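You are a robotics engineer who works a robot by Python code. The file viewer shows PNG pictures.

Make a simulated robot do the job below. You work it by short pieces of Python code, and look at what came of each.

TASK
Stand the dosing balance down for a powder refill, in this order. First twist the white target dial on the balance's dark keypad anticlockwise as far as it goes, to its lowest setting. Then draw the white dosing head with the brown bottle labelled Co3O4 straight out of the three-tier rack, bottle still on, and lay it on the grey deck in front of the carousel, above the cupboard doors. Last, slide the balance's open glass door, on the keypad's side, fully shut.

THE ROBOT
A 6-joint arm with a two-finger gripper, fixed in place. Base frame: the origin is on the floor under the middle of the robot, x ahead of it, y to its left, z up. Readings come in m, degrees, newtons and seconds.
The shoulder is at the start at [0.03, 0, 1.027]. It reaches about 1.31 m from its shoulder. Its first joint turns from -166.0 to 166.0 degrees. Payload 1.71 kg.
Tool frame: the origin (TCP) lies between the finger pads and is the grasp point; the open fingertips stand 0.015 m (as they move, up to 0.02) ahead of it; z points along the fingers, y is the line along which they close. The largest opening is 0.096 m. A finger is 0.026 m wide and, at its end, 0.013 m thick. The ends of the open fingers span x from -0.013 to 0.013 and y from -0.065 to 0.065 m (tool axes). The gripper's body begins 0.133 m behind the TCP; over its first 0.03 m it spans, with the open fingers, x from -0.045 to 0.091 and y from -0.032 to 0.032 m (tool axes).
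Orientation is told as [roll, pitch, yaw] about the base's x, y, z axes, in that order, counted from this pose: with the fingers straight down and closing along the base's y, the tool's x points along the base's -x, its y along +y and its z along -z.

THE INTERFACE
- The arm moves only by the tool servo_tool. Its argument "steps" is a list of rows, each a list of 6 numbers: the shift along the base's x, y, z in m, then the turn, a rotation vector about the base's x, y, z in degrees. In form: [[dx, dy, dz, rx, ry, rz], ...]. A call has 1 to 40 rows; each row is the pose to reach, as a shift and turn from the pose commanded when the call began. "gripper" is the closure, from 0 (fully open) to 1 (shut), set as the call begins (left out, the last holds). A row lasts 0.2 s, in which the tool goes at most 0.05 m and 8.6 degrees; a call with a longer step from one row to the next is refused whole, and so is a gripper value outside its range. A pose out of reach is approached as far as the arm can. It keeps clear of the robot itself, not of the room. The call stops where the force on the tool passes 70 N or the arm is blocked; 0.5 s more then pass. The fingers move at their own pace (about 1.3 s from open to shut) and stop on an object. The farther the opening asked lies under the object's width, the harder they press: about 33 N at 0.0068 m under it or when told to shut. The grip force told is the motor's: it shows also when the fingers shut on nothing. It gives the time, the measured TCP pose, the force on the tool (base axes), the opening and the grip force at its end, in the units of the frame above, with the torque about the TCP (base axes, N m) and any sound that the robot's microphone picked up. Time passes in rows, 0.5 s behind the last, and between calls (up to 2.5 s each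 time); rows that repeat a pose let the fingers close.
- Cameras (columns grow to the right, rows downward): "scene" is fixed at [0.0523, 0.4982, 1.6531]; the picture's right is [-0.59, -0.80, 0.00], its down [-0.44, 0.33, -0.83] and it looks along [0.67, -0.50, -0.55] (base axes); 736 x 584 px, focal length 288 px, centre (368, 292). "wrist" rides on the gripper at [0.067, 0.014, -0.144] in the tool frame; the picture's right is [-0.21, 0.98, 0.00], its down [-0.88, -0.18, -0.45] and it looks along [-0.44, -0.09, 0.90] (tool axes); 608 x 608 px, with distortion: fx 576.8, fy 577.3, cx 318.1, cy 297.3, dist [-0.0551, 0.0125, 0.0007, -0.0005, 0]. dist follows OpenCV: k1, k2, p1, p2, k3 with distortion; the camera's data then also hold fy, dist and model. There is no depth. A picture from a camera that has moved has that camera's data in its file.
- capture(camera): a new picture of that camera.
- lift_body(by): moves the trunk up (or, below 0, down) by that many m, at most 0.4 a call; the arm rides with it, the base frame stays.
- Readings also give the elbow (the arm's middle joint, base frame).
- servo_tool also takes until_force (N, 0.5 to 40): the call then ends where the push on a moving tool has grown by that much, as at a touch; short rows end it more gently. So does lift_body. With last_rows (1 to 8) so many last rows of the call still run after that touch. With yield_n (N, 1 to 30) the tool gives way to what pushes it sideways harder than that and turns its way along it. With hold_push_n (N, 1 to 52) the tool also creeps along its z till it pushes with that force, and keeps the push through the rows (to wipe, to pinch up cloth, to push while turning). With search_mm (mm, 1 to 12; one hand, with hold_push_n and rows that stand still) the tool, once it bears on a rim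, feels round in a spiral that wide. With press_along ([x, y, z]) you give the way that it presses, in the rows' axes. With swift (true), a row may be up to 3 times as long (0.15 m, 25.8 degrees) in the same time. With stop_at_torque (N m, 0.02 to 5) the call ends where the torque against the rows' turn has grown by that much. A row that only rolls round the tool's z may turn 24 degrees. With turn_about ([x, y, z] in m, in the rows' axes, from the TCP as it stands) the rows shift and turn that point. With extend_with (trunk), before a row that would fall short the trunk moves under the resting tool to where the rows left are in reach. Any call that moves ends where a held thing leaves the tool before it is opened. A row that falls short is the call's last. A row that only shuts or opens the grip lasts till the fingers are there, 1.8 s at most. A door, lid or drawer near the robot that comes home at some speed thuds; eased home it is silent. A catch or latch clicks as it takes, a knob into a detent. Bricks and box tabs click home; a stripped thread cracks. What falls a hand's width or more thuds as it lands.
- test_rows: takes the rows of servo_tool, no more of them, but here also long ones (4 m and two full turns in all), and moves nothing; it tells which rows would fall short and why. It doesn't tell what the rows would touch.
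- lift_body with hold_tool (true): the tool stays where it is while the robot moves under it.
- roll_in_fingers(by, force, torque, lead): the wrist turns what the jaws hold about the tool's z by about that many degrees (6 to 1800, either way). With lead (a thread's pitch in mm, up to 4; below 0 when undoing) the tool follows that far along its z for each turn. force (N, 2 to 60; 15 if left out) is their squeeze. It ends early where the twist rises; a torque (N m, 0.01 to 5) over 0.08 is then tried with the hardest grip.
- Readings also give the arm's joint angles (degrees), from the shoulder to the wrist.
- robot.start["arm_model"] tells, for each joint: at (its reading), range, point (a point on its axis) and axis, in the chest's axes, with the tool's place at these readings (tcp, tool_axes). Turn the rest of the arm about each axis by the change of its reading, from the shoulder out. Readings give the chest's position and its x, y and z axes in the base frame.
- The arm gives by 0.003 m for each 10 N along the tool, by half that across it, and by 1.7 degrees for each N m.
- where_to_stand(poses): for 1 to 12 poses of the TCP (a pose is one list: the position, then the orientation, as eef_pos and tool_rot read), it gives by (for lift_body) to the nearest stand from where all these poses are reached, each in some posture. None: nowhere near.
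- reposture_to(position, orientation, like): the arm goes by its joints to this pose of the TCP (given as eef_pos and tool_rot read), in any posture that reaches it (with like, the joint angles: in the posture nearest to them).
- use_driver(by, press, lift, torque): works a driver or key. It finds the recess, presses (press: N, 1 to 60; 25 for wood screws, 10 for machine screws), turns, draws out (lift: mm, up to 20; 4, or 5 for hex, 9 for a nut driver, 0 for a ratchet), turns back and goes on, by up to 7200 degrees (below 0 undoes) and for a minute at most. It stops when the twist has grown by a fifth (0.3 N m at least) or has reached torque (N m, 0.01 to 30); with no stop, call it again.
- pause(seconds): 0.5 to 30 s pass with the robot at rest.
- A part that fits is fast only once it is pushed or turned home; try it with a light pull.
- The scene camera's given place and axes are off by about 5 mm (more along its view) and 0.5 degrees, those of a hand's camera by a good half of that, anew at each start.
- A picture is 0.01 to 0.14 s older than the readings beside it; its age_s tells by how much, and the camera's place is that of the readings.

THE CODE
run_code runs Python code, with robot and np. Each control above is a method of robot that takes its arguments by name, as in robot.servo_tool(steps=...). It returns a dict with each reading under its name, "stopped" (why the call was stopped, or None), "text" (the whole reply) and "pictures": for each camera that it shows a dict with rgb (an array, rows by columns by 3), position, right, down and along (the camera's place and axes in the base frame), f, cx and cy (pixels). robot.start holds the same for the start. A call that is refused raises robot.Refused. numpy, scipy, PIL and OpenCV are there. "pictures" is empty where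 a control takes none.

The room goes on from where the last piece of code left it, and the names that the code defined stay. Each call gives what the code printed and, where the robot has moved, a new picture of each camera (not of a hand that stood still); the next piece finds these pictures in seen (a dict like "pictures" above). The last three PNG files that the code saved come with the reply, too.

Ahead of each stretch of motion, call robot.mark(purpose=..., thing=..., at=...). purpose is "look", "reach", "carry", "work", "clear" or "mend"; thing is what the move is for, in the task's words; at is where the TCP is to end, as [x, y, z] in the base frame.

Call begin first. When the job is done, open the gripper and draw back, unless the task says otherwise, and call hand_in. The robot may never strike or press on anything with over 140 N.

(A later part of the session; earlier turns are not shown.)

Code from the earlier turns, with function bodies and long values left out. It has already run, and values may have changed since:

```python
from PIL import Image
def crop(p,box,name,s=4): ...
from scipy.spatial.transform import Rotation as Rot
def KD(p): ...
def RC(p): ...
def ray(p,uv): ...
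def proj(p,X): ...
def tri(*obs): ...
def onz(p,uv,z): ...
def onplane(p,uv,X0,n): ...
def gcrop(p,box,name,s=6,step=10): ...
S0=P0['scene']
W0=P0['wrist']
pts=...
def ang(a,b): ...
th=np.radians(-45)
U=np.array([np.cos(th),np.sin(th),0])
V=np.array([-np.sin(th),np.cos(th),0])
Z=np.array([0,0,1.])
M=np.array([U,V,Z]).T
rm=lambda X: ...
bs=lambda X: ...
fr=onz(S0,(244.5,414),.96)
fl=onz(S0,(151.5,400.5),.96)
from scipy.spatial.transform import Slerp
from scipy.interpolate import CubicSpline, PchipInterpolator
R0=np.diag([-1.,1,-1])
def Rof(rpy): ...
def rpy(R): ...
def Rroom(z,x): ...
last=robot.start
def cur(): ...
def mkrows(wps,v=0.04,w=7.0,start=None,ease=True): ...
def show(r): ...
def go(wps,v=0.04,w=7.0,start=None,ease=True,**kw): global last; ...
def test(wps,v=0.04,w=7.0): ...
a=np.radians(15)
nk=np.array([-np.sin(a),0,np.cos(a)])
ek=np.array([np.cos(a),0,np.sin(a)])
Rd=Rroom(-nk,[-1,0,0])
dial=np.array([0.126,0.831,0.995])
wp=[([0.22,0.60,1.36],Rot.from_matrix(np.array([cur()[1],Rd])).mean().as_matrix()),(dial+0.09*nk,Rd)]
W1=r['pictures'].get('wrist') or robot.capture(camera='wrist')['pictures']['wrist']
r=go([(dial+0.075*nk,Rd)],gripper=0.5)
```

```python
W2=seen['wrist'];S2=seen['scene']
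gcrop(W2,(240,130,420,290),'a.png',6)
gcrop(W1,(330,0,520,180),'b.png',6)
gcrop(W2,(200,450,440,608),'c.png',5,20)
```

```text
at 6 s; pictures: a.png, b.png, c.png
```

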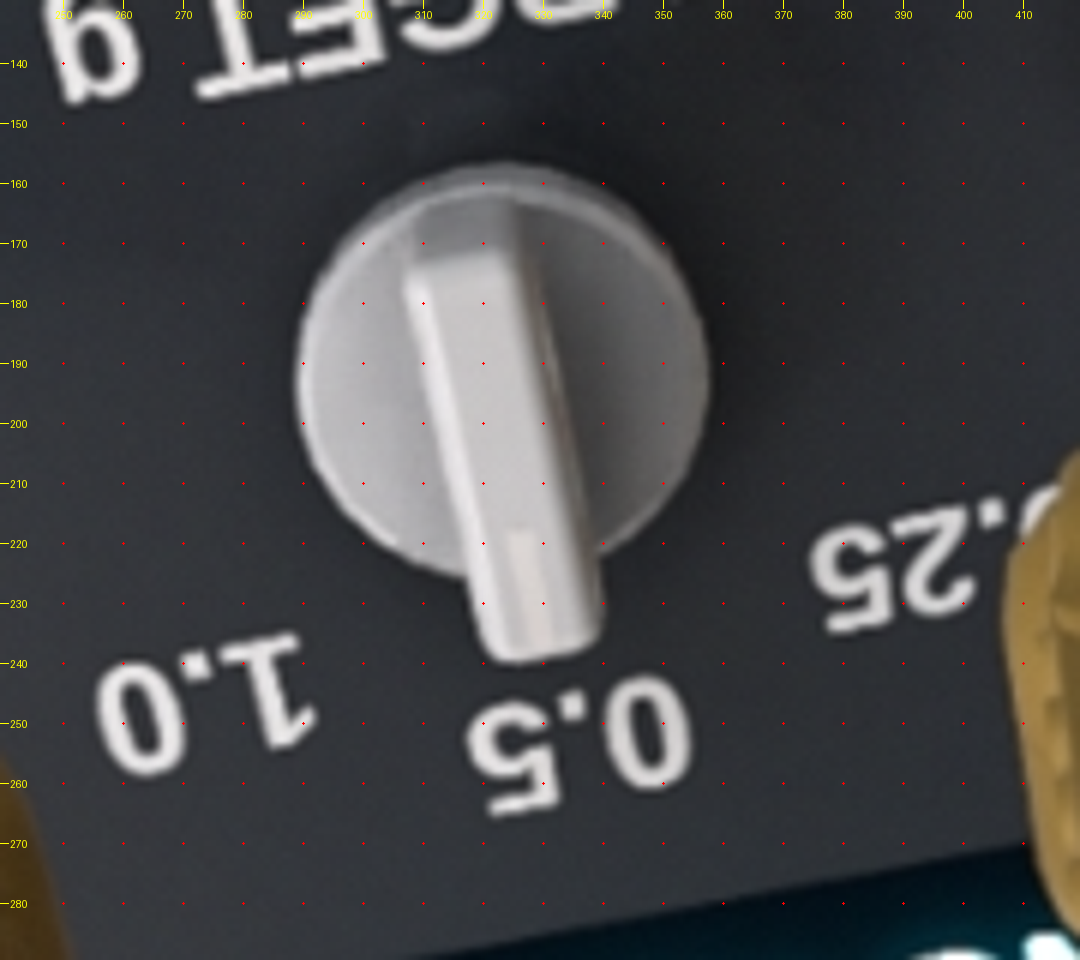

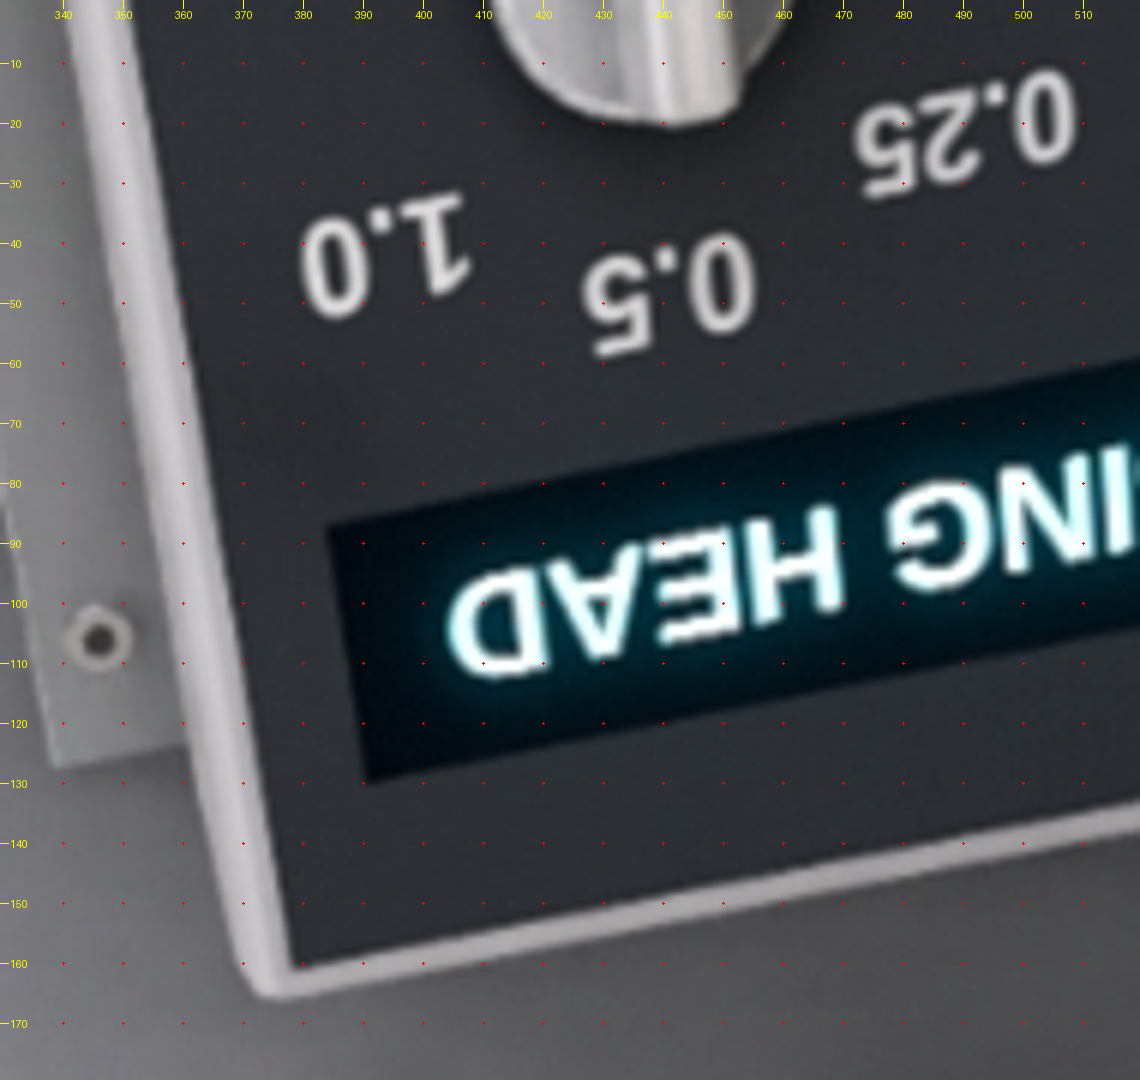

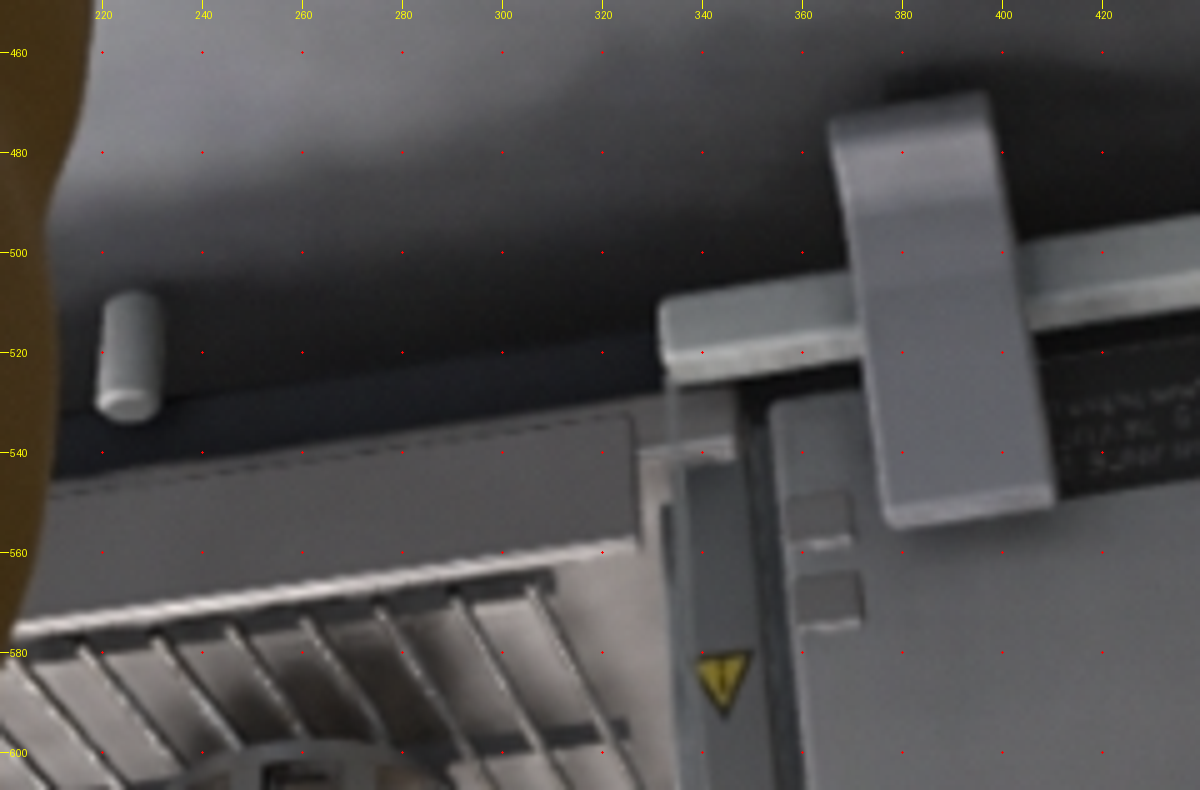

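```python
d={'dot.5':((440.5,42.2),(335,247)),'dot1':((393,36),(272.3,240.3)),'dot.25':((495.3,15.3),(404.7,215)),'tip':((446,19.5),(330.5,238)),'panel corner':((378,161),(267.5,376)),'disp':((383.7,87),(266.5,298)),'hole2':((254,286.5),(100.5,467)),'pin':((308,363),(225.5,530.5))}
T={}
for k,(a_,b_) in d.items():
    X,e=tri((W1,a_),(W2,b_));T[k]=rm(X);print(k,rm(X),e,'h',rm(X)@nk)
h0=np.mean([T[k]@nk for k in('dot.5','dot1','dot.25')])
for h in (0.003,0.005,0.007):
    q=[rm(onplane(W2,uv,bs(nk*(h0+h)),bs(nk))) for uv in [(289,193),(357.5,192),(322,160.5),(300,218),(346,217),(310,224)]]
    q2=np.array([[x@ek,x[1]] for x in q]);A=np.c_[2*q2,np.ones(len(q2))];c=np.linalg.lstsq(A,(q2**2).sum(1),rcond=None)[0]
    print(h,c[:2],np.sqrt(c[2]+c[0]**2+c[1]**2))
for h in (0.012,0.016,0.02):
    q=np.array([rm(onplane(W2,uv,bs(nk*(h0+h)),bs(nk))) for uv in [(307,175),(325,171),(321,240),(340,236.5)]])
    print(h,q@ek,q[:,1],q.mean(0)@ek,q.mean(0))
```

```text
dot.5 [0.1567 0.8358 0.9819] [array([-1.7, -0.9]), array([2.2, 1.1])] h 0.9079056555814946
dot1 [0.148  0.8093 0.9798] [array([-1.7, -1.1]), array([2.3, 1.3])] h 0.9080789286447853
dot.25 [0.1492 0.8684 0.9789] [array([-1.9, -0.7]), array([2.4, 1. ])] h 0.9069653772958866
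tip [0.139  0.836  0.9995] [array([-2.2, -1.2]), array([2.9, 1.5])] h 0.9294491538794155
panel corner [0.2163 0.789  0.9964] [array([-1.5, -0.8]), array([1.8, 0.9])] h 0.906460385540448
disp [0.1739 0.7997 0.9869] [array([-1.4, -0.8]), array([1.8, 1. ])] h 0.9082413910094366
hole2 [0.281  0.68   0.9992] [array([-15.4, -12.8]), array([19.2, 14.5])] h 0.8924315668334412
pin [0.4177 0.7009 0.9679] [array([-1.4, -0.7]), array([1.6, 0.8])] h 0.8268168595839336
0.003 [0.3792 0.8348] 0.014320391462585156
0.005 [0.3786 0.8349] 0.014198954032855822
0.007 [0.378 0.835] 0.014077516603123978
0.012 [0.3675 0.3675 0.3958 0.3959] [0.8306 0.838  0.8304 0.8385] 0.3816679991839822 [0.1306 0.8344 0.9871]
0.016 [0.3665 0.3664 0.3943 0.3944] [0.8309 0.8381 0.8307 0.8386] 0.380406598638666 [0.1284 0.8346 0.9906]
0.02 [0.3655 0.3654 0.3928 0.3929] [0.8312 0.8383 0.8309 0.8388] 0.37914519809334973 [0.1261 0.8348 0.9942]
at 6 s; pictures: none, as the robot has not moved
```

```python
gcrop(W1,(180,260,490,430),'a.png',4,20)
gcrop(W1,(140,430,400,608),'b.png',4.5,20)
gcrop(S2,(140,345,280,430),'c.png',8)
print(W2['position'],W2['age_s'],r['pictures'].keys(),W1['age_s'])
```

```text
[0.6008 0.5968 1.1877] 0.086 dict_keys([]) 0.075
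at 6 s; pictures: a.png, b.png, c.png
```

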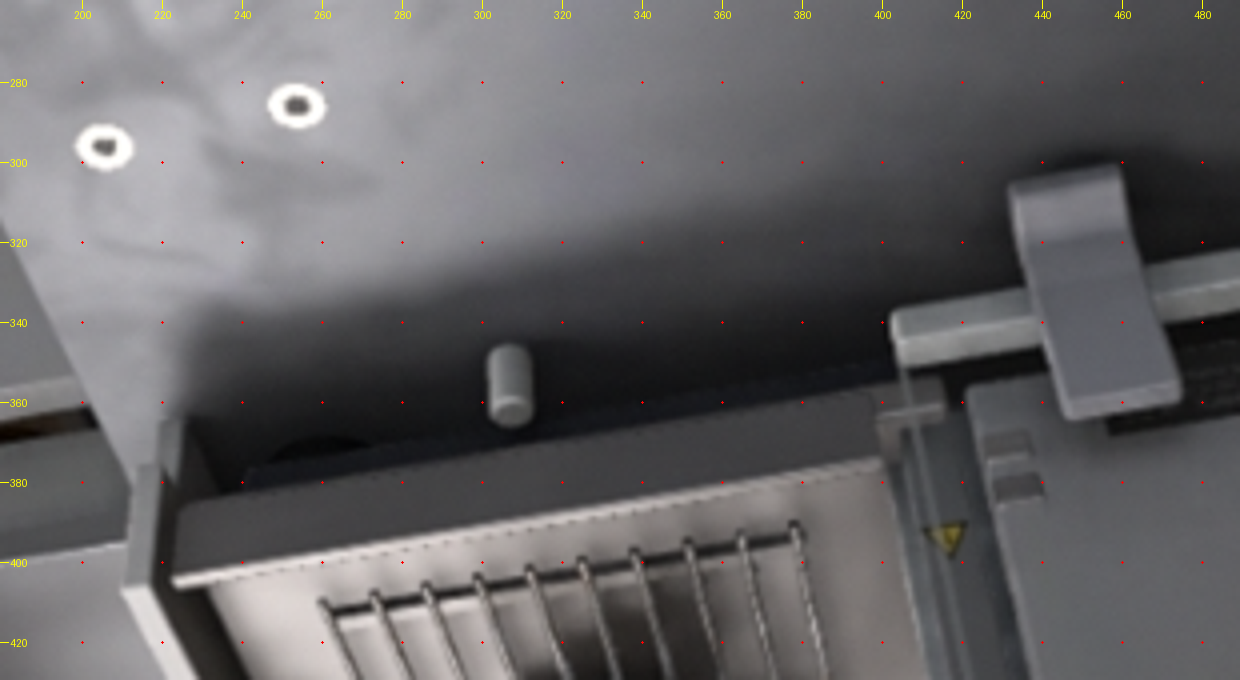

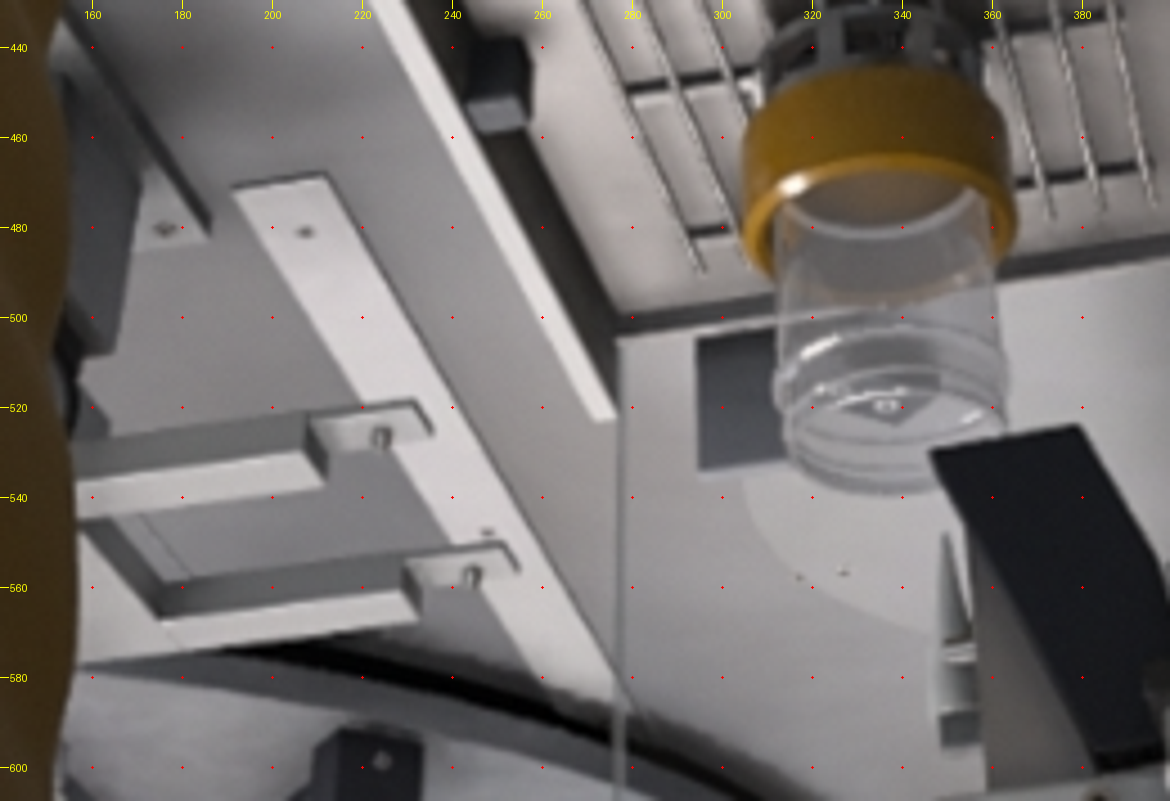

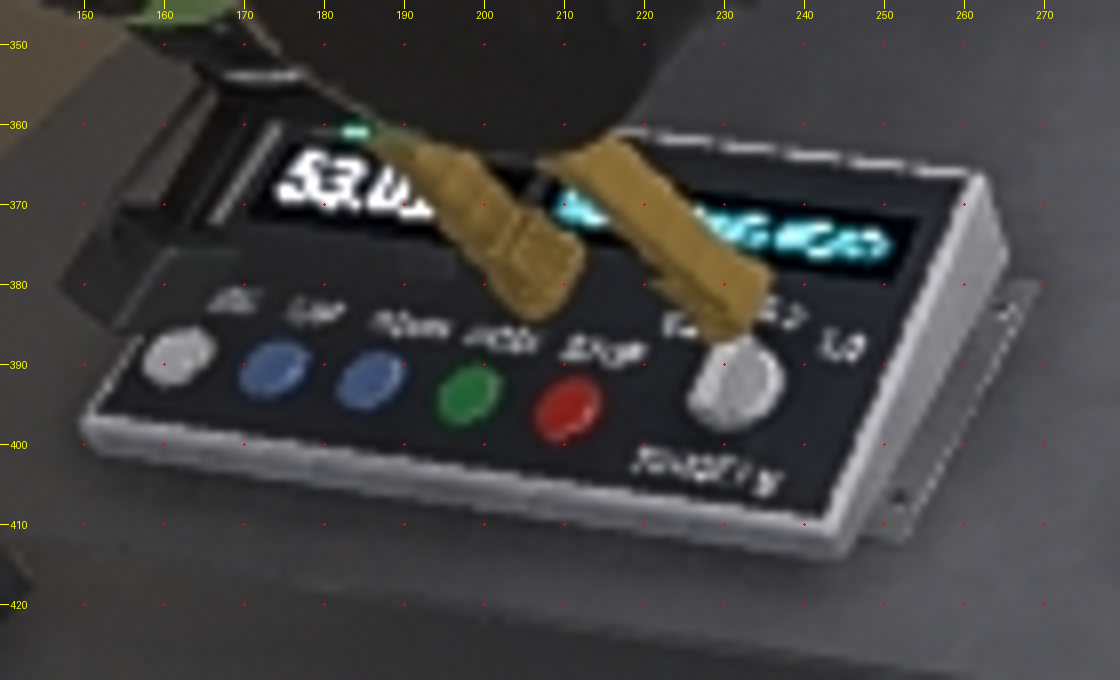

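```python
from scipy.optimize import least_squares
PIC={'S':S0,'W0':W0,'W1':W1,'W2':W2}
OBS={
'hole1':{'S':(325,355),'W0':(487.5,132),'W1':(205.6,296)},
'hole2':{'S':(312.3,353.7),'W0':(514.5,150.6),'W1':(253.6,285.8)},
'corner':{'S':(363.7,332.6),'W0':(310,232.5)},
'blue':{'S':(390.3,291.5),'W0':(210.5,282.5)},
'plate':{'S':(408,328.5),'W0':(185,192.5)},
'f1':{'W0':(276,312.5),'W1':(224.3,527)},'f2':{'W0':(244,358),'W1':(244.3,557.5)},
'bar1':{'S':(346,292.7),'W0':(348.5,322.5),'W1':(274,522.7)},'bar2':{'S':(333,326.5),'W0':(451,189),'W1':(212.5,407)},
'dk':{'S':(371.9,272.8),'W0':(178,456)},
'dot.5':{'W1':(440.5,42.2),'W2':(335,247)},'dot1':{'W1':(393,36),'W2':(272.3,240.3)},'dot.25':{'W1':(495.3,15.3),'W2':(404.7,215)},
'tip':{'W1':(446,19.5),'W2':(330.5,238)},
'pc':{'W1':(378,161),'W2':(267.5,376),'S':(260,367)},'disp':{'W1':(383.7,87),'W2':(266.5,298)},
'pin':{'W1':(307.8,362),'W2':(225.3,530.7),'S':(311.5,332)},
'tri':{'W1':(416.8,399),'W2':(344.5,593)},
'h1':{'W1':(446,363.5),'W2':(377.5,555),'S':(276,321.5)},'h2':{'W1':(474.5,358.5),'W2':(410.5,550),'S':(269.5,321.3)},
'h3':{'W1':(431.7,306),'W2':(365.5,474),'S':(278,336.5)},'h4':{'W1':(459,301),'W2':(397,468),'S':(270.5,336)},
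'db':{'W1':(402.5,338),'W2':(331.5,510),'S':(286.5,331.5)},
'red':{'W2':(451.5,130.5),'S':(210.3,395.4)},'green':{'W2':(544.5,111.5),'S':(198,393.5)},
'scr1':{'W2':(182,160.5),'S':(252,406.5)},'scr2':{'W1':(346,106),'S':(264.8,383.2)},
'wire1':{'W0':(453,222.5),'W1':(260,409.5)},'wire2':{'W0':(385,309),'W1':(296,490)},
}
def corr(p,x):
    q=dict(p);R=RC(p);q['position']=np.array(p['position'])+R@x[:3];R2=R@Rot.from_rotvec(x[3:6]).as_matrix()
    q['right'],q['down'],q['along']=R2.T;return q
def BA(loose={'W1':3}):
    names=list(OBS);pk=[k for k in PIC if k!='S']
    X0=np.array([tri(*[(PIC[c],uv) for c,uv in OBS[n].items()])[0] for n in names])
    def cams(x):
        C={'S':corr(S0,x[:6])}
        for i,k in enumerate(pk): C[k]=corr(PIC[k],x[6:12]+x[12+6*i:18+6*i])
        return C
    n0=12+6*len(pk)
    def f(x):
        C=cams(x);X=x[n0:].reshape(-1,3);res=[x[:3]/[.005,.005,.008],x[3:6]/np.radians(.4),x[6:9]/[.002,.002,.004],x[9:12]/np.radians(.25)]
        for i,k in enumerate(pk): res+=[x[12+6*i:15+6*i]/.0004/loose.get(k,1),x[15+6*i:18+6*i]/np.radians(.05)/loose.get(k,1)]
        for c in C:
            idx=[i for i,n in enumerate(names) if c in OBS[n]]
            res.append(((proj(C[c],X[idx])-np.array([OBS[names[i]][c] for i in idx]))/(.5 if c=='S' else .7)).ravel())
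        return np.concatenate(res)
    s=least_squares(f,np.r_[np.zeros(n0),X0.ravel()],x_scale=.001,loss='soft_l1',f_scale=2)
    print('cost',s.cost,'scene',s.x[:3],np.degrees(s.x[3:6]),'wrist',s.x[6:9],np.degrees(s.x[9:12]))
    print(s.x[12:n0].reshape(-1,6))
    return s.x[:6],s.x[6:12],cams(s.x),{n:rm(X) for n,X in zip(names,s.x[n0:].reshape(-1,3))}
xs,xw,C,T=BA()
for k in T: print(k,T[k],round(T[k]@nk,4))
print(proj(C['W2'],bs(T['hole1'])))
h0=np.mean([T[k]@nk for k in('dot.5','dot1','dot.25')]);ht=T['tip']@nk
q=np.array([rm(onplane(C['W2'],uv,bs(nk*(ht-.001)),bs(nk))) for uv in [(307,175),(325,171),(321,240),(340,236.5)]]);print(q@ek,q[:,1],q.mean(0)@ek,q.mean(0))
for h in (0.003,0.005,0.007,0.009):
    q=[rm(onplane(C['W2'],uv,bs(nk*(h0+h)),bs(nk))) for uv in [(289,193),(357.5,192),(322,160.5),(300,218),(346,217),(310,224)]]
    q2=np.array([[x@ek,x[1]] for x in q]);A=np.c_[2*q2,np.ones(len(q2))];c=np.linalg.lstsq(A,(q2**2).sum(1),rcond=None)[0]
    print(h,c[:2],np.sqrt(c[2]+c[0]**2+c[1]**2))
```

```text
cost 9.228298572615666 scene [-0.0009  0.0007  0.002 ] [-0.2564  0.1919 -0.1106] wrist [-0.0009  0.0006 -0.0004] [-0.0649 -0.2357 -0.0875]
[[ 0.      0.0001 -0.     -0.0003  0.0002 -0.0004]
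 [-0.0009 -0.0009 -0.001   0.0008 -0.0013 -0.0002]
 [ 0.      0.0001  0.0001  0.0002 -0.0002  0.0003]]
hole1 [0.3323 0.6281 0.9515] 0.8331
hole2 [0.3312 0.6705 0.9515] 0.8334
corner [0.5962 0.5418 0.827 ] 0.6445
blue [0.665  0.4416 1.002 ] 0.7958
plate [0.6413 0.3539 0.8355] 0.6411
f1 [0.6681 0.5376 0.9786] 0.7723
f2 [0.7529 0.5374 0.9791] 0.7509
bar1 [0.6134 0.6149 1.0118] 0.8185
bar2 [0.4056 0.6152 1.011 ] 0.8716
dk [1.0982 0.5729 0.8313] 0.5188
dot.5 [0.1553 0.8329 0.9835] 0.9098
dot1 [0.1469 0.8066 0.981 ] 0.9095
dot.25 [0.1475 0.8653 0.981 ] 0.9094
tip [0.1376 0.8332 1.0009] 0.9312
pc [0.2146 0.7864 0.9979] 0.9084
disp [0.1727 0.797  0.9881] 0.9098
pin [0.4141 0.698  0.9702] 0.83
tri [0.4192 0.7869 1.0272] 0.8837
h1 [0.3985 0.815  1.013 ] 0.8753
h2 [0.3979 0.838  1.0133] 0.8758
h3 [0.3866 0.8148 0.9565] 0.8238
h4 [0.3855 0.8388 0.9567] 0.8244
db [0.4018 0.785  0.9729] 0.8358
red [0.1147 0.8883 0.977 ] 0.914
green [0.1148 0.9254 0.9769] 0.9139
scr1 [0.1148 0.7729 0.9518] 0.8896
scr2 [0.1952 0.7731 0.9508] 0.8679
wire1 [0.4379 0.6479 0.9958] 0.8485
wire2 [0.5776 0.6482 0.9974] 0.8139
[[ 99.7849 467.6805]]
[0.3653 0.3652 0.3923 0.3924] [0.8294 0.8364 0.8291 0.8369] 0.37881922507995863 [0.1252 0.833  0.9965]
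0.003 [0.3791 0.8328] 0.014244518423012982
0.005 [0.3785 0.833 ] 0.014123031494090218
0.007 [0.3779 0.8331] 0.014001544565164089
0.009 [0.3773 0.8332] 0.013880057636230505
at 6 s; pictures: none, as the robot has not moved
```

```python
dc=0.3787*ek+np.array([0,0.833,0])
g=dc+0.938*nk
robot.mark(purpose='reach',thing='white target dial',at=bs(g).tolist())
r=go([(dc+0.962*nk,Rd),(g,Rd)],v=0.015,gripper=0.72)
r=robot.servo_tool(steps=[[0]*6],gripper=1.0);last=r;show(r)
```

```text
stopped None | t 7.7 room [0.1223 0.8321 1.0053] rot [0.1, -15.0, -44.6] F(room) [ 0.495 -0.495  0.4  ] T(room) [0.0071 0.0071 0.01  ] open 0.0264 ff 0.0 q [-43.5, 33.3, 0.0, 113.8, -15.8, 88.7, 88.3] elbow [0.0291 0.2968 1.4445]
stopped None | t 8.7 room [0.1221 0.8322 1.0051] rot [0.1, -15.0, -44.6] F(room) [-0.2828  0.      1.2   ] T(room) [-0.     -0.0424 -0.01  ] open 0.0079 ff 32.2 q [-43.4, 33.4, 0.0, 113.8, -15.7, 88.8, 88.3] elbow [0.0259 0.2959 1.4424]
at 9 s; pictures: scene, wrist
```

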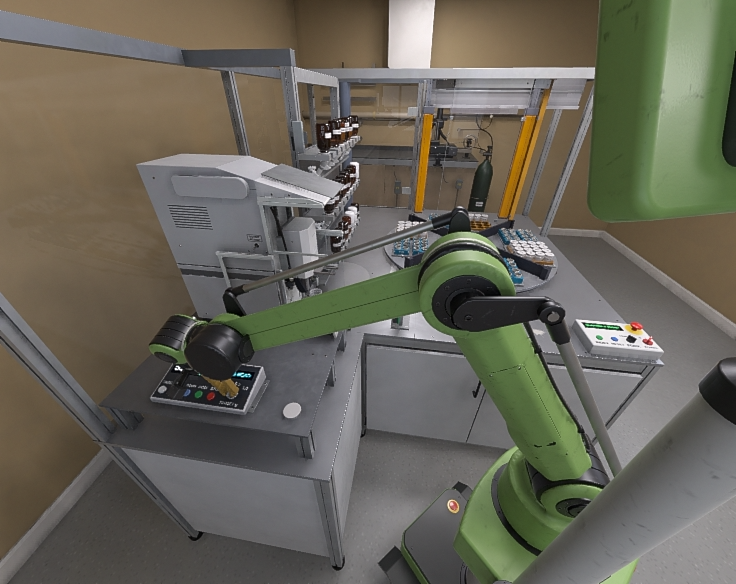

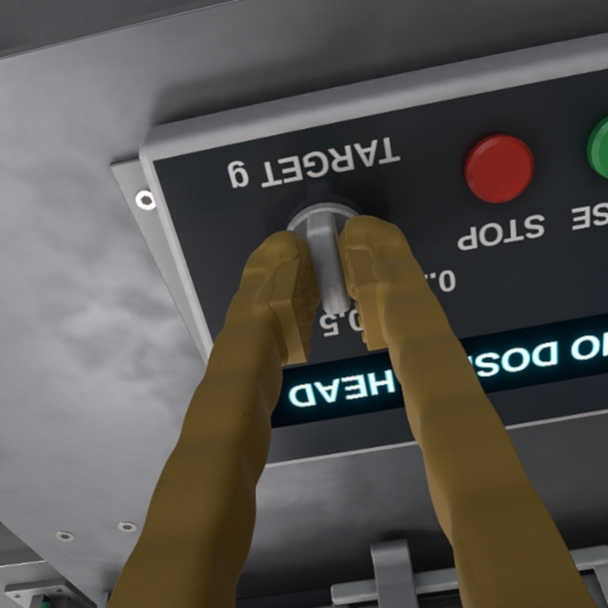

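```python
W3=seen['wrist']
robot.mark(purpose='work',thing='white target dial',at=bs(g).tolist())
angs=[3,8,14,20,26,32,37,41,44]+list(np.arange(46,76,2))
r=robot.servo_tool(steps=[[0,0,0]+list(bs(nk)*t) for t in angs],stop_at_torque=0.25);last=r;show(r);print(r['text'])
print(Rot.from_matrix(cur()[1]@Rd.T).as_rotvec(degrees=True)@bs(nk))
```

```text
stopped stopped in row 12: the torque grew by the amount asked; the commanded pose is now the measured one | t 11.4 room [0.1228 0.8315 1.0048] rot [-10.6, -10.3, 1.9] F(room) [-0.9192  1.6263  0.4   ] T(room) [ 0.0707 -0.0424  0.04  ] open 0.0079 ff 33.0 q [-43.3, 33.4, 0.0, 113.7, -15.4, 88.8, 42.6] elbow [0.0297 0.294  1.4392]
heard click
time_s: 11.4
eef_pos: [0.6748, 0.5011, 1.0048]
tool_rot: [-10.6, -10.3, 1.9]
contact_force: [0.5, 1.8, 0.4]
ft_torque: [0.02, -0.08, 0.04]
opening: 0.0079
finger_force: 33.0
joint angles: [-43.3, 33.4, 0.0, 113.7, -15.4, 88.8, 42.6]
elbow: [0.2289, 0.1869, 1.4392]
joints allow a turn about the tool's z of: [130.0, -210.0]
trunk travel left (down, up): [-0.194, 0.196]
chest position: [0.0178, 0.0008, 1.0247]
chest axes: [[0.9999, 0.0, -0.0157], [0.0, 1.0, -0.0002], [0.0157, 0.0002, 0.9999]]
heard: click
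stopped in row 12: the torque grew by the amount asked; the commanded pose is now the measured one
45.92193957883932
at 11 s; pictures: scene, wrist
```

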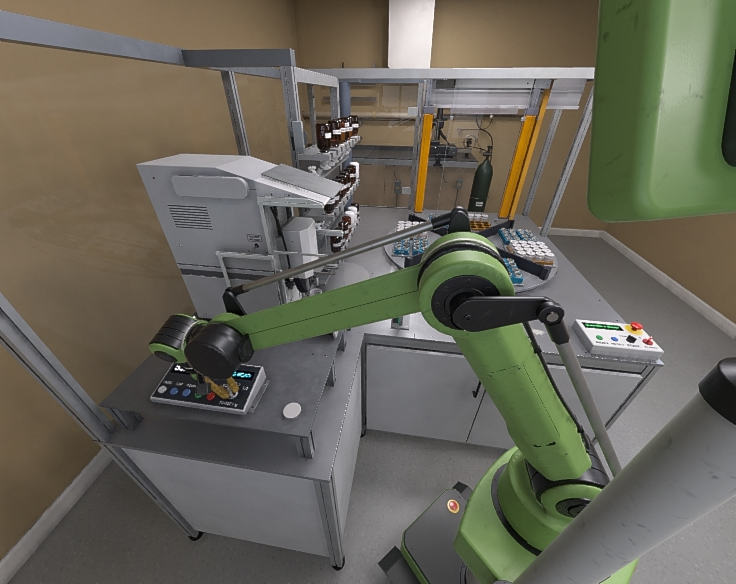

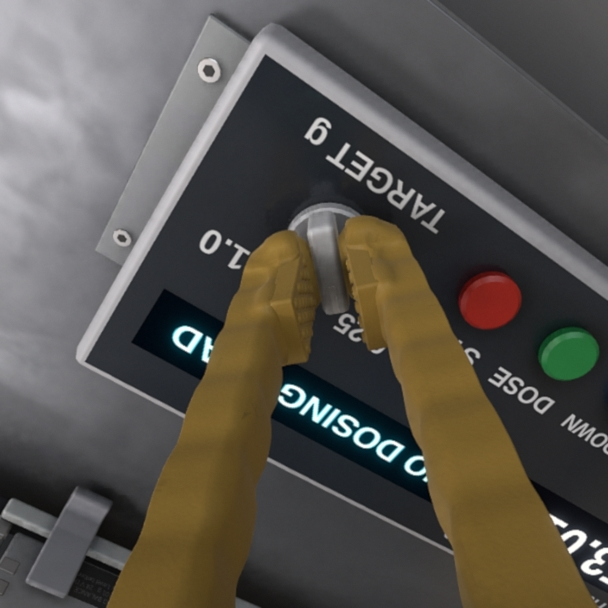

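```python
W4=seen['wrist']
Sc=C['S'];W0c=C['W0']
for n,a_,b_ in [('neck',(335,253.5),(293,514)),('label',(333,245),(305,538)),('rail',(342,231),(363,467))]:
    X,e=tri((Sc,a_),(W0c,b_));print(n,rm(X),e)
def onv(p,uv,v): return rm(onplane(p,uv,bs([0,v,0]),V))
def onu(p,uv,u): return rm(onplane(p,uv,bs([u,0,0]),U))
vb=rm(tri((Sc,(335,253.5)),(W0c,(293,514)))[0])[1]
for n,uv in [('top1 neck',(324,151)),('top1 top',(323,123)),('topN top',(353,115.5)),('mid1 neck',(328.5,212)),('midN top',(354,162.5)),('lowN top',(354.5,203.5)),('low4',(346,217))]:
    print(n,onv(Sc,uv,vb))
for n,uv in [('bal top front',(323,206)),('top',(245,157)),('rail',(327,255.5)),('doorTL',(216,252)),('doorTR',(273,256))]: print(n,onu(Sc,uv,0.405))
print(onu(Sc,(343,185),0.61))
for n,uv in [('car front',(490,293)),('car left',(384,245)),('car right',(557,268)),('spot',(536,331)),('box',(584,344)),('deck edge',(575,353)),('deck r',(662,362)),('post',(418,212)),('post2',(505,217))]: print(n,rm(onz(Sc,uv,.83)))
print(rm(onz(Sc,(490,290),.86)),rm(onz(Sc,(467,237),.91)))
```

```text
neck [0.9322 0.7342 1.0195] [array([0.7, 0.4]), array([1.8, 1.8])]
label [0.9065 0.7377 1.0784] [array([-0., -0.]), array([-0.2, -0.1])]
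rail [0.6143 0.6181 1.2707] [array([0.1, 0.1]), array([0.4, 0.5])]
top1 neck [0.8609 0.7342 1.4885]
top1 top [0.8748 0.7342 1.5801]
topN top [1.4572 0.7342 1.5819]
mid1 neck [0.8607 0.7342 1.2522]
midN top [1.4565 0.7342 1.3496]
lowN top [1.4436 0.7342 1.1165]
low4 [1.1922 0.7342 1.1167]
bal top front [0.405  0.6144 1.4221]
top [0.405  0.8023 1.5337]
rail [0.405  0.6148 1.2797]
doorTL [0.405  0.9637 1.2647]
doorTR [0.405  0.7808 1.2653]
[0.61   0.6069 1.4269]
car front [ 0.9883 -0.0518  0.83  ]
car left [1.489  0.5451 0.83  ]
car right [ 1.3243 -0.4975  0.83  ]
spot [ 0.714  -0.1881  0.83  ]
box [ 0.6595 -0.355   0.83  ]
deck edge [ 0.6001 -0.2964  0.83  ]
deck r [ 0.5995 -0.6024  0.83  ]
post [2.2273 0.3185 0.83  ]
post2 [ 2.2112 -0.4118  0.83  ]
[ 0.9688 -0.0411  0.86  ] [1.5209 0.0073 0.91  ]
at 11 s; pictures: none, as the robot has not moved
```

```python
im=Image.fromarray(W0['rgb']).crop((205,500,325,608)).rotate(180).resize((1080,972),Image.LANCZOS);im.save('a.png')
Rh=Rroom([0,1,0],[0,0,1]);print(rpy(Rh))
for u in (0.86,0.945,1.03):
    for z in (1.0,1.23,1.47):
        print(u,z,robot.where_to_stand(poses=[list(bs([u,0.734,z]))+list(rpy(Rh))])['text'])
```

```text
solution.py:74: UserWarning: Gimbal lock detected. Setting third angle to zero since it is not possible to uniquely determine all angles.
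[135.  90.   0.]
0.86 1.0 by: 0.0
0.86 1.23 by: 0.1
0.86 1.47 by: None
0.945 1.0 by: None
0.945 1.23 by: None
0.945 1.47 by: None
1.03 1.0 by: None
1.03 1.23 by: None
1.03 1.47 by: None
at 11 s; pictures: scene, wrist, a.png
```

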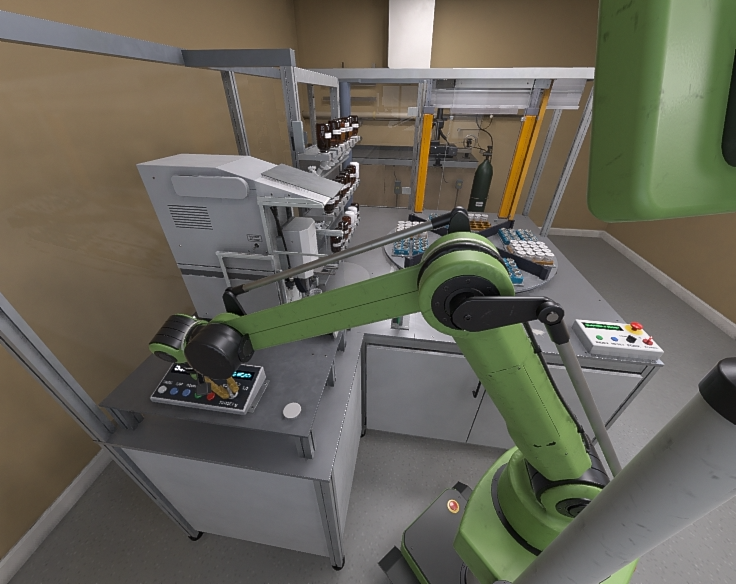

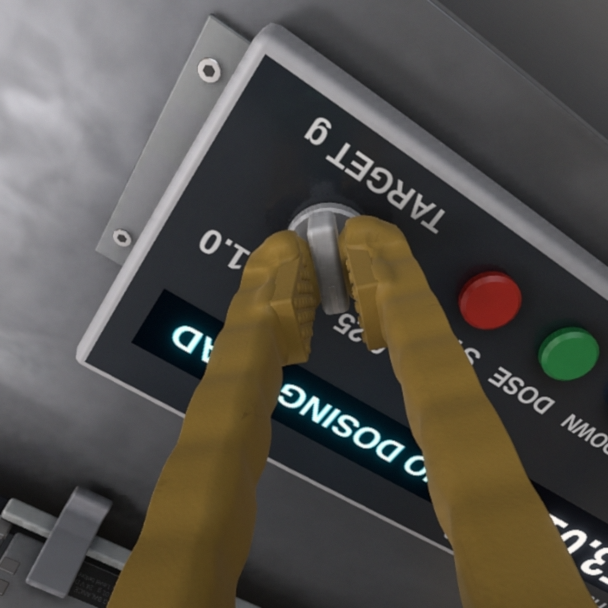

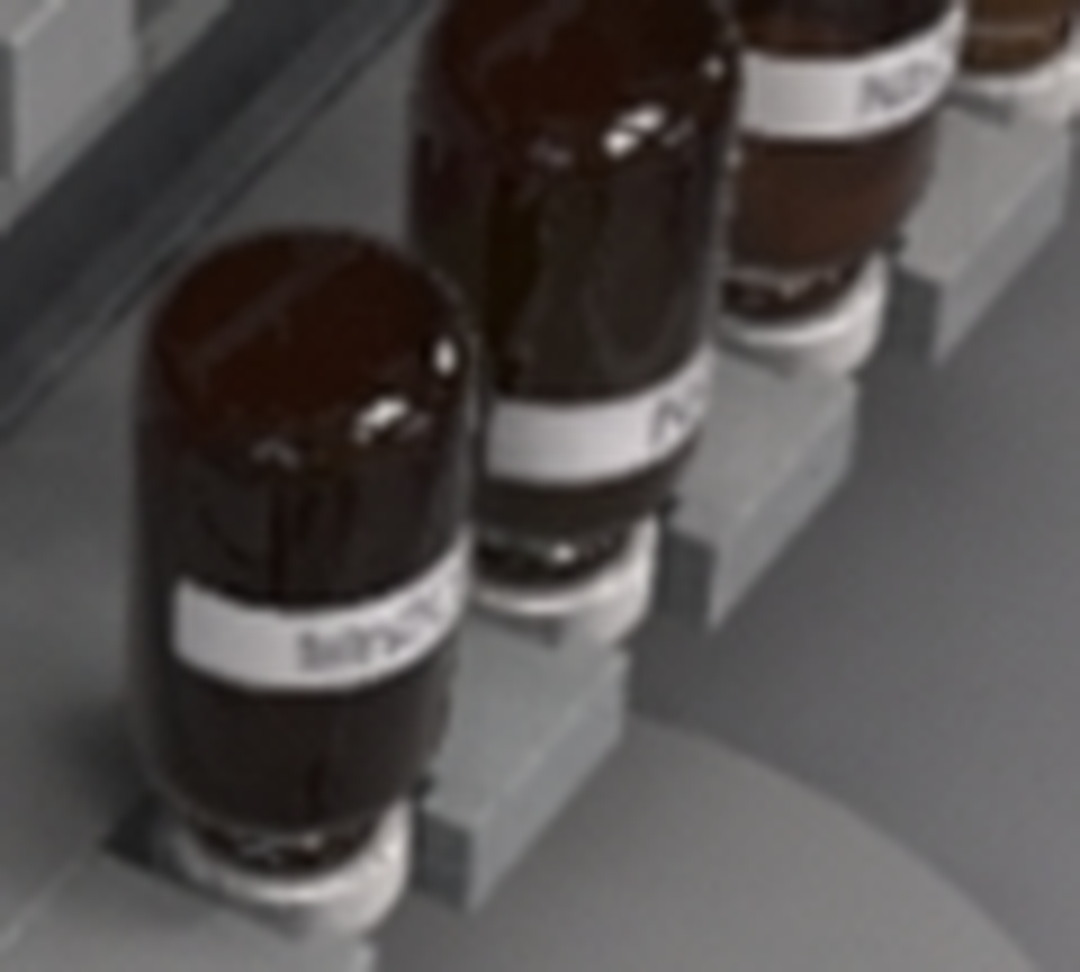

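```python
robot.mark(purpose='clear',thing='white target dial',at=(cur()[0]+[0,0,0.18]).tolist())
r=robot.servo_tool(steps=[[0]*6],gripper=0.68);last=r;show(r)
r=robot.lift_body(by=0.18);last=r;show(r)
def Rh(az,pitch=0):
    a=np.radians(az);p=np.radians(pitch)
    return Rroom([np.sin(a)*np.cos(p),np.cos(a)*np.cos(p),np.sin(p)],[0,0,1])
def mix(A,B,t): return Slerp([0,1],Rot.from_matrix(np.array([A,B])))(t).as_matrix()
Rl=Rh(30,3)
wp=[([0.20,0.56,1.28],mix(cur()[1],Rl,.25)),([0.42,0.42,1.39],mix(cur()[1],Rl,.62)),([0.68,0.42,1.48],Rl)]
r=test(wp)
def fakecam(p,R):
    Rt=Rof(robot.start['tool_rot']);pt=np.array(robot.start['eef_pos']);q=dict(W0c)
    q['position']=bs(p)+R@Rt.T@(W0c['position']-pt);q['right'],q['down'],q['along']=(R@Rt.T@RC(W0c)).T;return q
fc=fakecam(*wp[-1])
for z in (1.54,1.30,1.07): print(proj(fc,bs([[0.86+.085*i,0.71,z] for i in range(6)])).round().tolist())
```

```text
stopped None | t 12.4 room [0.124  0.8317 1.0052] rot [-10.7, -10.1, 1.9] F(room) [ 0.2121  0.9192 -0.5   ] T(room) [-0.0141 -0.0283  0.    ] open 0.0313 ff 0.1 q [-43.2, 33.4, 0.0, 113.7, -15.3, 88.9, 42.5] elbow [0.0305 0.2994 1.4435]
stopped None | t 15.2 room [0.1231 0.8325 1.184 ] rot [-10.7, -10.1, 1.9] F(room) [-0.7071  0.2828  0.1   ] T(room) [ 0.0141 -0.     -0.03  ] open 0.0313 ff 0.0 q [-43.4, 33.2, 0.0, 113.8, -15.3, 88.9, 42.7] elbow [0.0292 0.2955 1.624 ]
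29 every row is in reach
[[324.0, 53.0], [409.0, 34.0], [483.0, 18.0], [548.0, 4.0], [604.0, -7.0], [654.0, -18.0]]
[[375.0, 322.0], [445.0, 290.0], [506.0, 262.0], [561.0, 237.0], [610.0, 214.0], [654.0, 194.0]]
[[410.0, 506.0], [468.0, 470.0], [521.0, 437.0], [568.0, 406.0], [611.0, 379.0], [651.0, 354.0]]
at 15 s; pictures: scene, wrist
```

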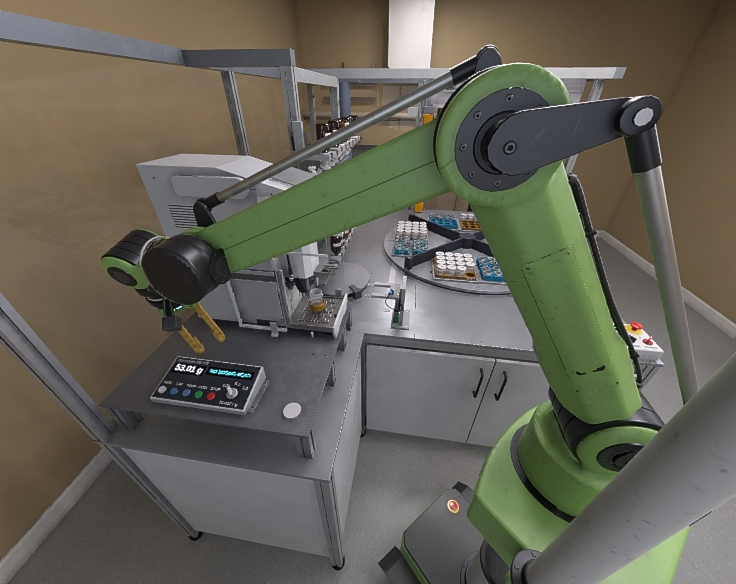

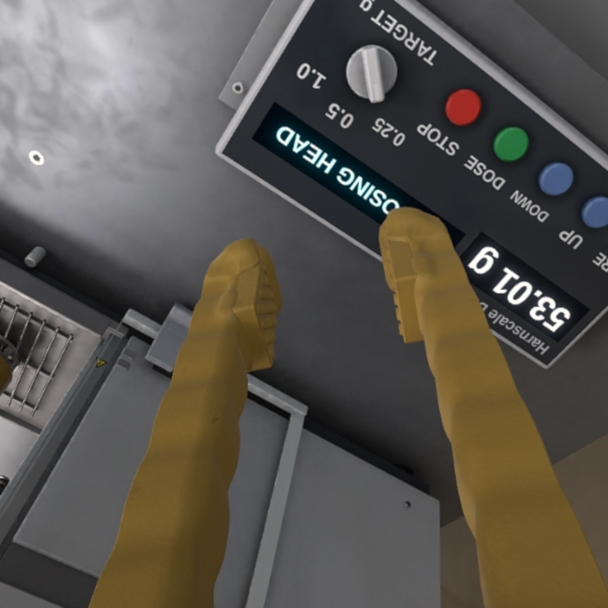

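```python
W5=seen['wrist'];S5=seen['scene']
def ik(p,R,zs=1.207):
    w=p-0.252*R[:,2];az=np.arctan2(w[1],w[0]-0.032)
    A=Rot.from_euler('z',az).as_matrix().T@R
    z=A[:,2];q5=np.arccos(z[0]);q4=np.arctan2(z[1],-z[2])
    B=(Rot.from_euler('x',q4)*Rot.from_euler('y',q5-np.pi/2)).as_matrix()@R0
    D=B.T@A;q6=np.arctan2(D[1,0],D[0,0])
    rr=np.hypot(w[0]-.032,w[1])-.1;dz=w[2]-zs;L=np.hypot(rr,dz)
    g_=np.arctan2(rr,dz);a1=np.arccos(np.clip((.5**2+L*L-.46**2)/(L),-1,1));a2=np.arccos(np.clip((.46**2+L*L-.25)/(.92*L),-1,1))
    return np.degrees([-az,g_-a1,g_+a2,q4,q5,q6]).round(),rm(w).round(3),round(L,3)
def trace(wp,v=.04,w=7.,k=2):
    p0,Rs=cur()
    rows=mkrows(wp,v,w)
    for row in rows[::k]+[rows[-1]]:
        p=p0+row[:3];R=Rot.from_rotvec(row[3:],degrees=True).as_matrix()@Rs;print(rm(p).round(3),*ik(p,R))
Rl=Rh(33,4)
wp=[([0.20,0.58,1.27],mix(cur()[1],Rl,.2)),([0.43,0.44,1.39],mix(cur()[1],Rl,.6)),([0.71,0.43,1.47],Rl)]
trace(wp)
```

```text
[0.125 0.817 1.188] [-43.  34. 114. -16.  90.  40.] [0.057 0.82  1.431] 0.733
[0.137 0.743 1.209] [-43.  27. 117. -21.  93.  34.] [0.047 0.758 1.444] 0.679
[0.154 0.666 1.234] [-44.  19. 119. -27.  95.  27.] [0.039 0.692 1.456] 0.622
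[0.181 0.605 1.258] [-43.  13. 120. -34.  96.  19.] [0.041 0.637 1.465] 0.575
[0.219 0.562 1.281] [-42.   9. 121. -42.  96.   8.] [0.052 0.596 1.466] 0.541
[0.262 0.528 1.305] [-40.   5. 122. -52.  93.  -4.] [0.066 0.558 1.461] 0.505
[0.306 0.499 1.33 ] [-38.   2. 123. -60.  87. -15.] [0.087 0.517 1.454] 0.469
[0.351 0.475 1.353] [-33.  -2. 125. -68.  79. -26.] [0.116 0.473 1.445] 0.432
[0.395 0.455 1.375] [-27.  -6. 126. -75.  67. -36.] [0.153 0.427 1.436] 0.398
[0.44  0.436 1.394] [-19.  -8. 127. -80.  51. -45.] [0.196 0.379 1.427] 0.37
[0.487 0.423 1.412] [ -9.  -9. 127. -86.  33. -51.] [0.252 0.334 1.421] 0.358
[0.539 0.417 1.428] [  2.  -7. 128. -98.  14. -50.] [0.319 0.294 1.42 ] 0.37
[0.593 0.417 1.443] [ 12.  -2. 128. 128.   7.  74.] [0.396 0.261 1.425] 0.406
[0.65  0.421 1.457] [ 20.   4. 126. 103.  23.  89.] [0.48  0.236 1.435] 0.465
[0.7   0.428 1.468] [ 25.  10. 123.  97.  35.  86.] [0.557 0.221 1.449] 0.529
[0.71 0.43 1.47] [ 25.  11. 122.  97.  38.  85.] [0.573 0.219 1.452] 0.543
at 15 s; pictures: none, as the robot has not moved
```

```python
def fkw(q1,rad,z,q4,q5,q6):
    az=-np.radians(q1)
    R=(Rot.from_euler('z',az)*Rot.from_euler('x',q4,degrees=True)*Rot.from_euler('y',q5-90,degrees=True)).as_matrix()@R0@Rot.from_euler('z',q6,degrees=True).as_matrix()
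    w=np.array([.032+rad*np.cos(az),rad*np.sin(az),z]);return rm(w+.252*R[:,2]),R
def cyl(p,R):
    w=p-0.252*R[:,2];az=np.arctan2(w[1],w[0]-0.032)
    A=Rot.from_euler('z',az).as_matrix().T@R
    z=A[:,2];q5=np.arccos(z[0]);q4=np.arctan2(z[1],-z[2])
    B=(Rot.from_euler('x',q4)*Rot.from_euler('y',q5-np.pi/2)).as_matrix()@R0
    D=B.T@A;q6=np.arctan2(D[1,0],D[0,0])
    return np.array([-np.degrees(az),np.hypot(w[0]-.032,w[1]),w[2],*np.degrees([q4,q5,q6])])
c0=cyl(*cur());c1=cyl(bs([0.71,0.43,1.47]),Rl);print(c0,c1)
wp=[]
for t in np.linspace(0,1,11)[1:]:
    c=c0+(c1-c0)*t;c[1]-=0.21*np.sin(np.pi*t**.85);c[0]=c0[0]+(c1[0]-c0[0])*t**1.25
    wp.append(fkw(*c))
trace(wp,v=.045);r=test(wp,v=.045)
```

```text
[-42.4099   0.8109   1.4278 -14.6616  89.4037  41.5349] [25.3508  0.5845  1.4524 96.5748 37.5333 84.7777]
[0.122 0.815 1.183] [-42.  33. 115. -13.  89.  42.] [0.065 0.812 1.428] 0.725
[0.119 0.742 1.18 ] [-39.  24. 120.  -4.  84.  46.] [0.099 0.719 1.43 ] 0.641
[0.123 0.686 1.186] [-34.  17. 123.   6.  80.  50.] [0.139 0.638 1.433] 0.573
[0.131 0.651 1.198] [-30.  11. 125.  15.  76.  53.] [0.175 0.573 1.434] 0.523
[0.148 0.631 1.217] [-24.   7. 126.  24.  72.  56.] [0.21  0.523 1.436] 0.491
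[0.17  0.619 1.241] [-19.   4. 126.  32.  68.  60.] [0.24  0.478 1.438] 0.466
[0.205 0.616 1.268] [-14.   2. 125.  40.  64.  63.] [0.274 0.445 1.44 ] 0.456
[0.251 0.614 1.297] [ -9.   1. 125.  49.  60.  66.] [0.309 0.416 1.442] 0.452
[0.308 0.611 1.328] [ -4.   1. 125.  57.  56.  69.] [0.346 0.39  1.443] 0.456
[0.375 0.602 1.359] [  2.   3. 125.  64.  53.  72.] [0.387 0.365 1.445] 0.466
[0.452 0.583 1.389] [  7.   4. 124.  72.  49.  75.] [0.432 0.338 1.447] 0.481
[0.53  0.553 1.416] [ 13.   6. 124.  80.  46.  78.] [0.475 0.309 1.448] 0.498
[0.605 0.511 1.44 ] [ 18.   8. 123.  87.  42.  81.] [0.516 0.275 1.45 ] 0.515
[0.674 0.461 1.46 ] [ 23.  10. 123.  93.  39.  83.] [0.554 0.239 1.451] 0.533
[0.71 0.43 1.47] [ 25.  11. 122.  97.  38.  85.] [0.573 0.219 1.452] 0.543
[0.71 0.43 1.47] [ 25.  11. 122.  97.  38.  85.] [0.573 0.219 1.452] 0.543
29 would fall short: row 29 (row 29: the arm can't take that pose from this posture; short by 0.002 m and 41.0 degrees; another posture of the arm reaches the last pose; with extend_with the robot looks for a place from which the rows are in reach)
at 15 s; pictures: scene, wrist
```

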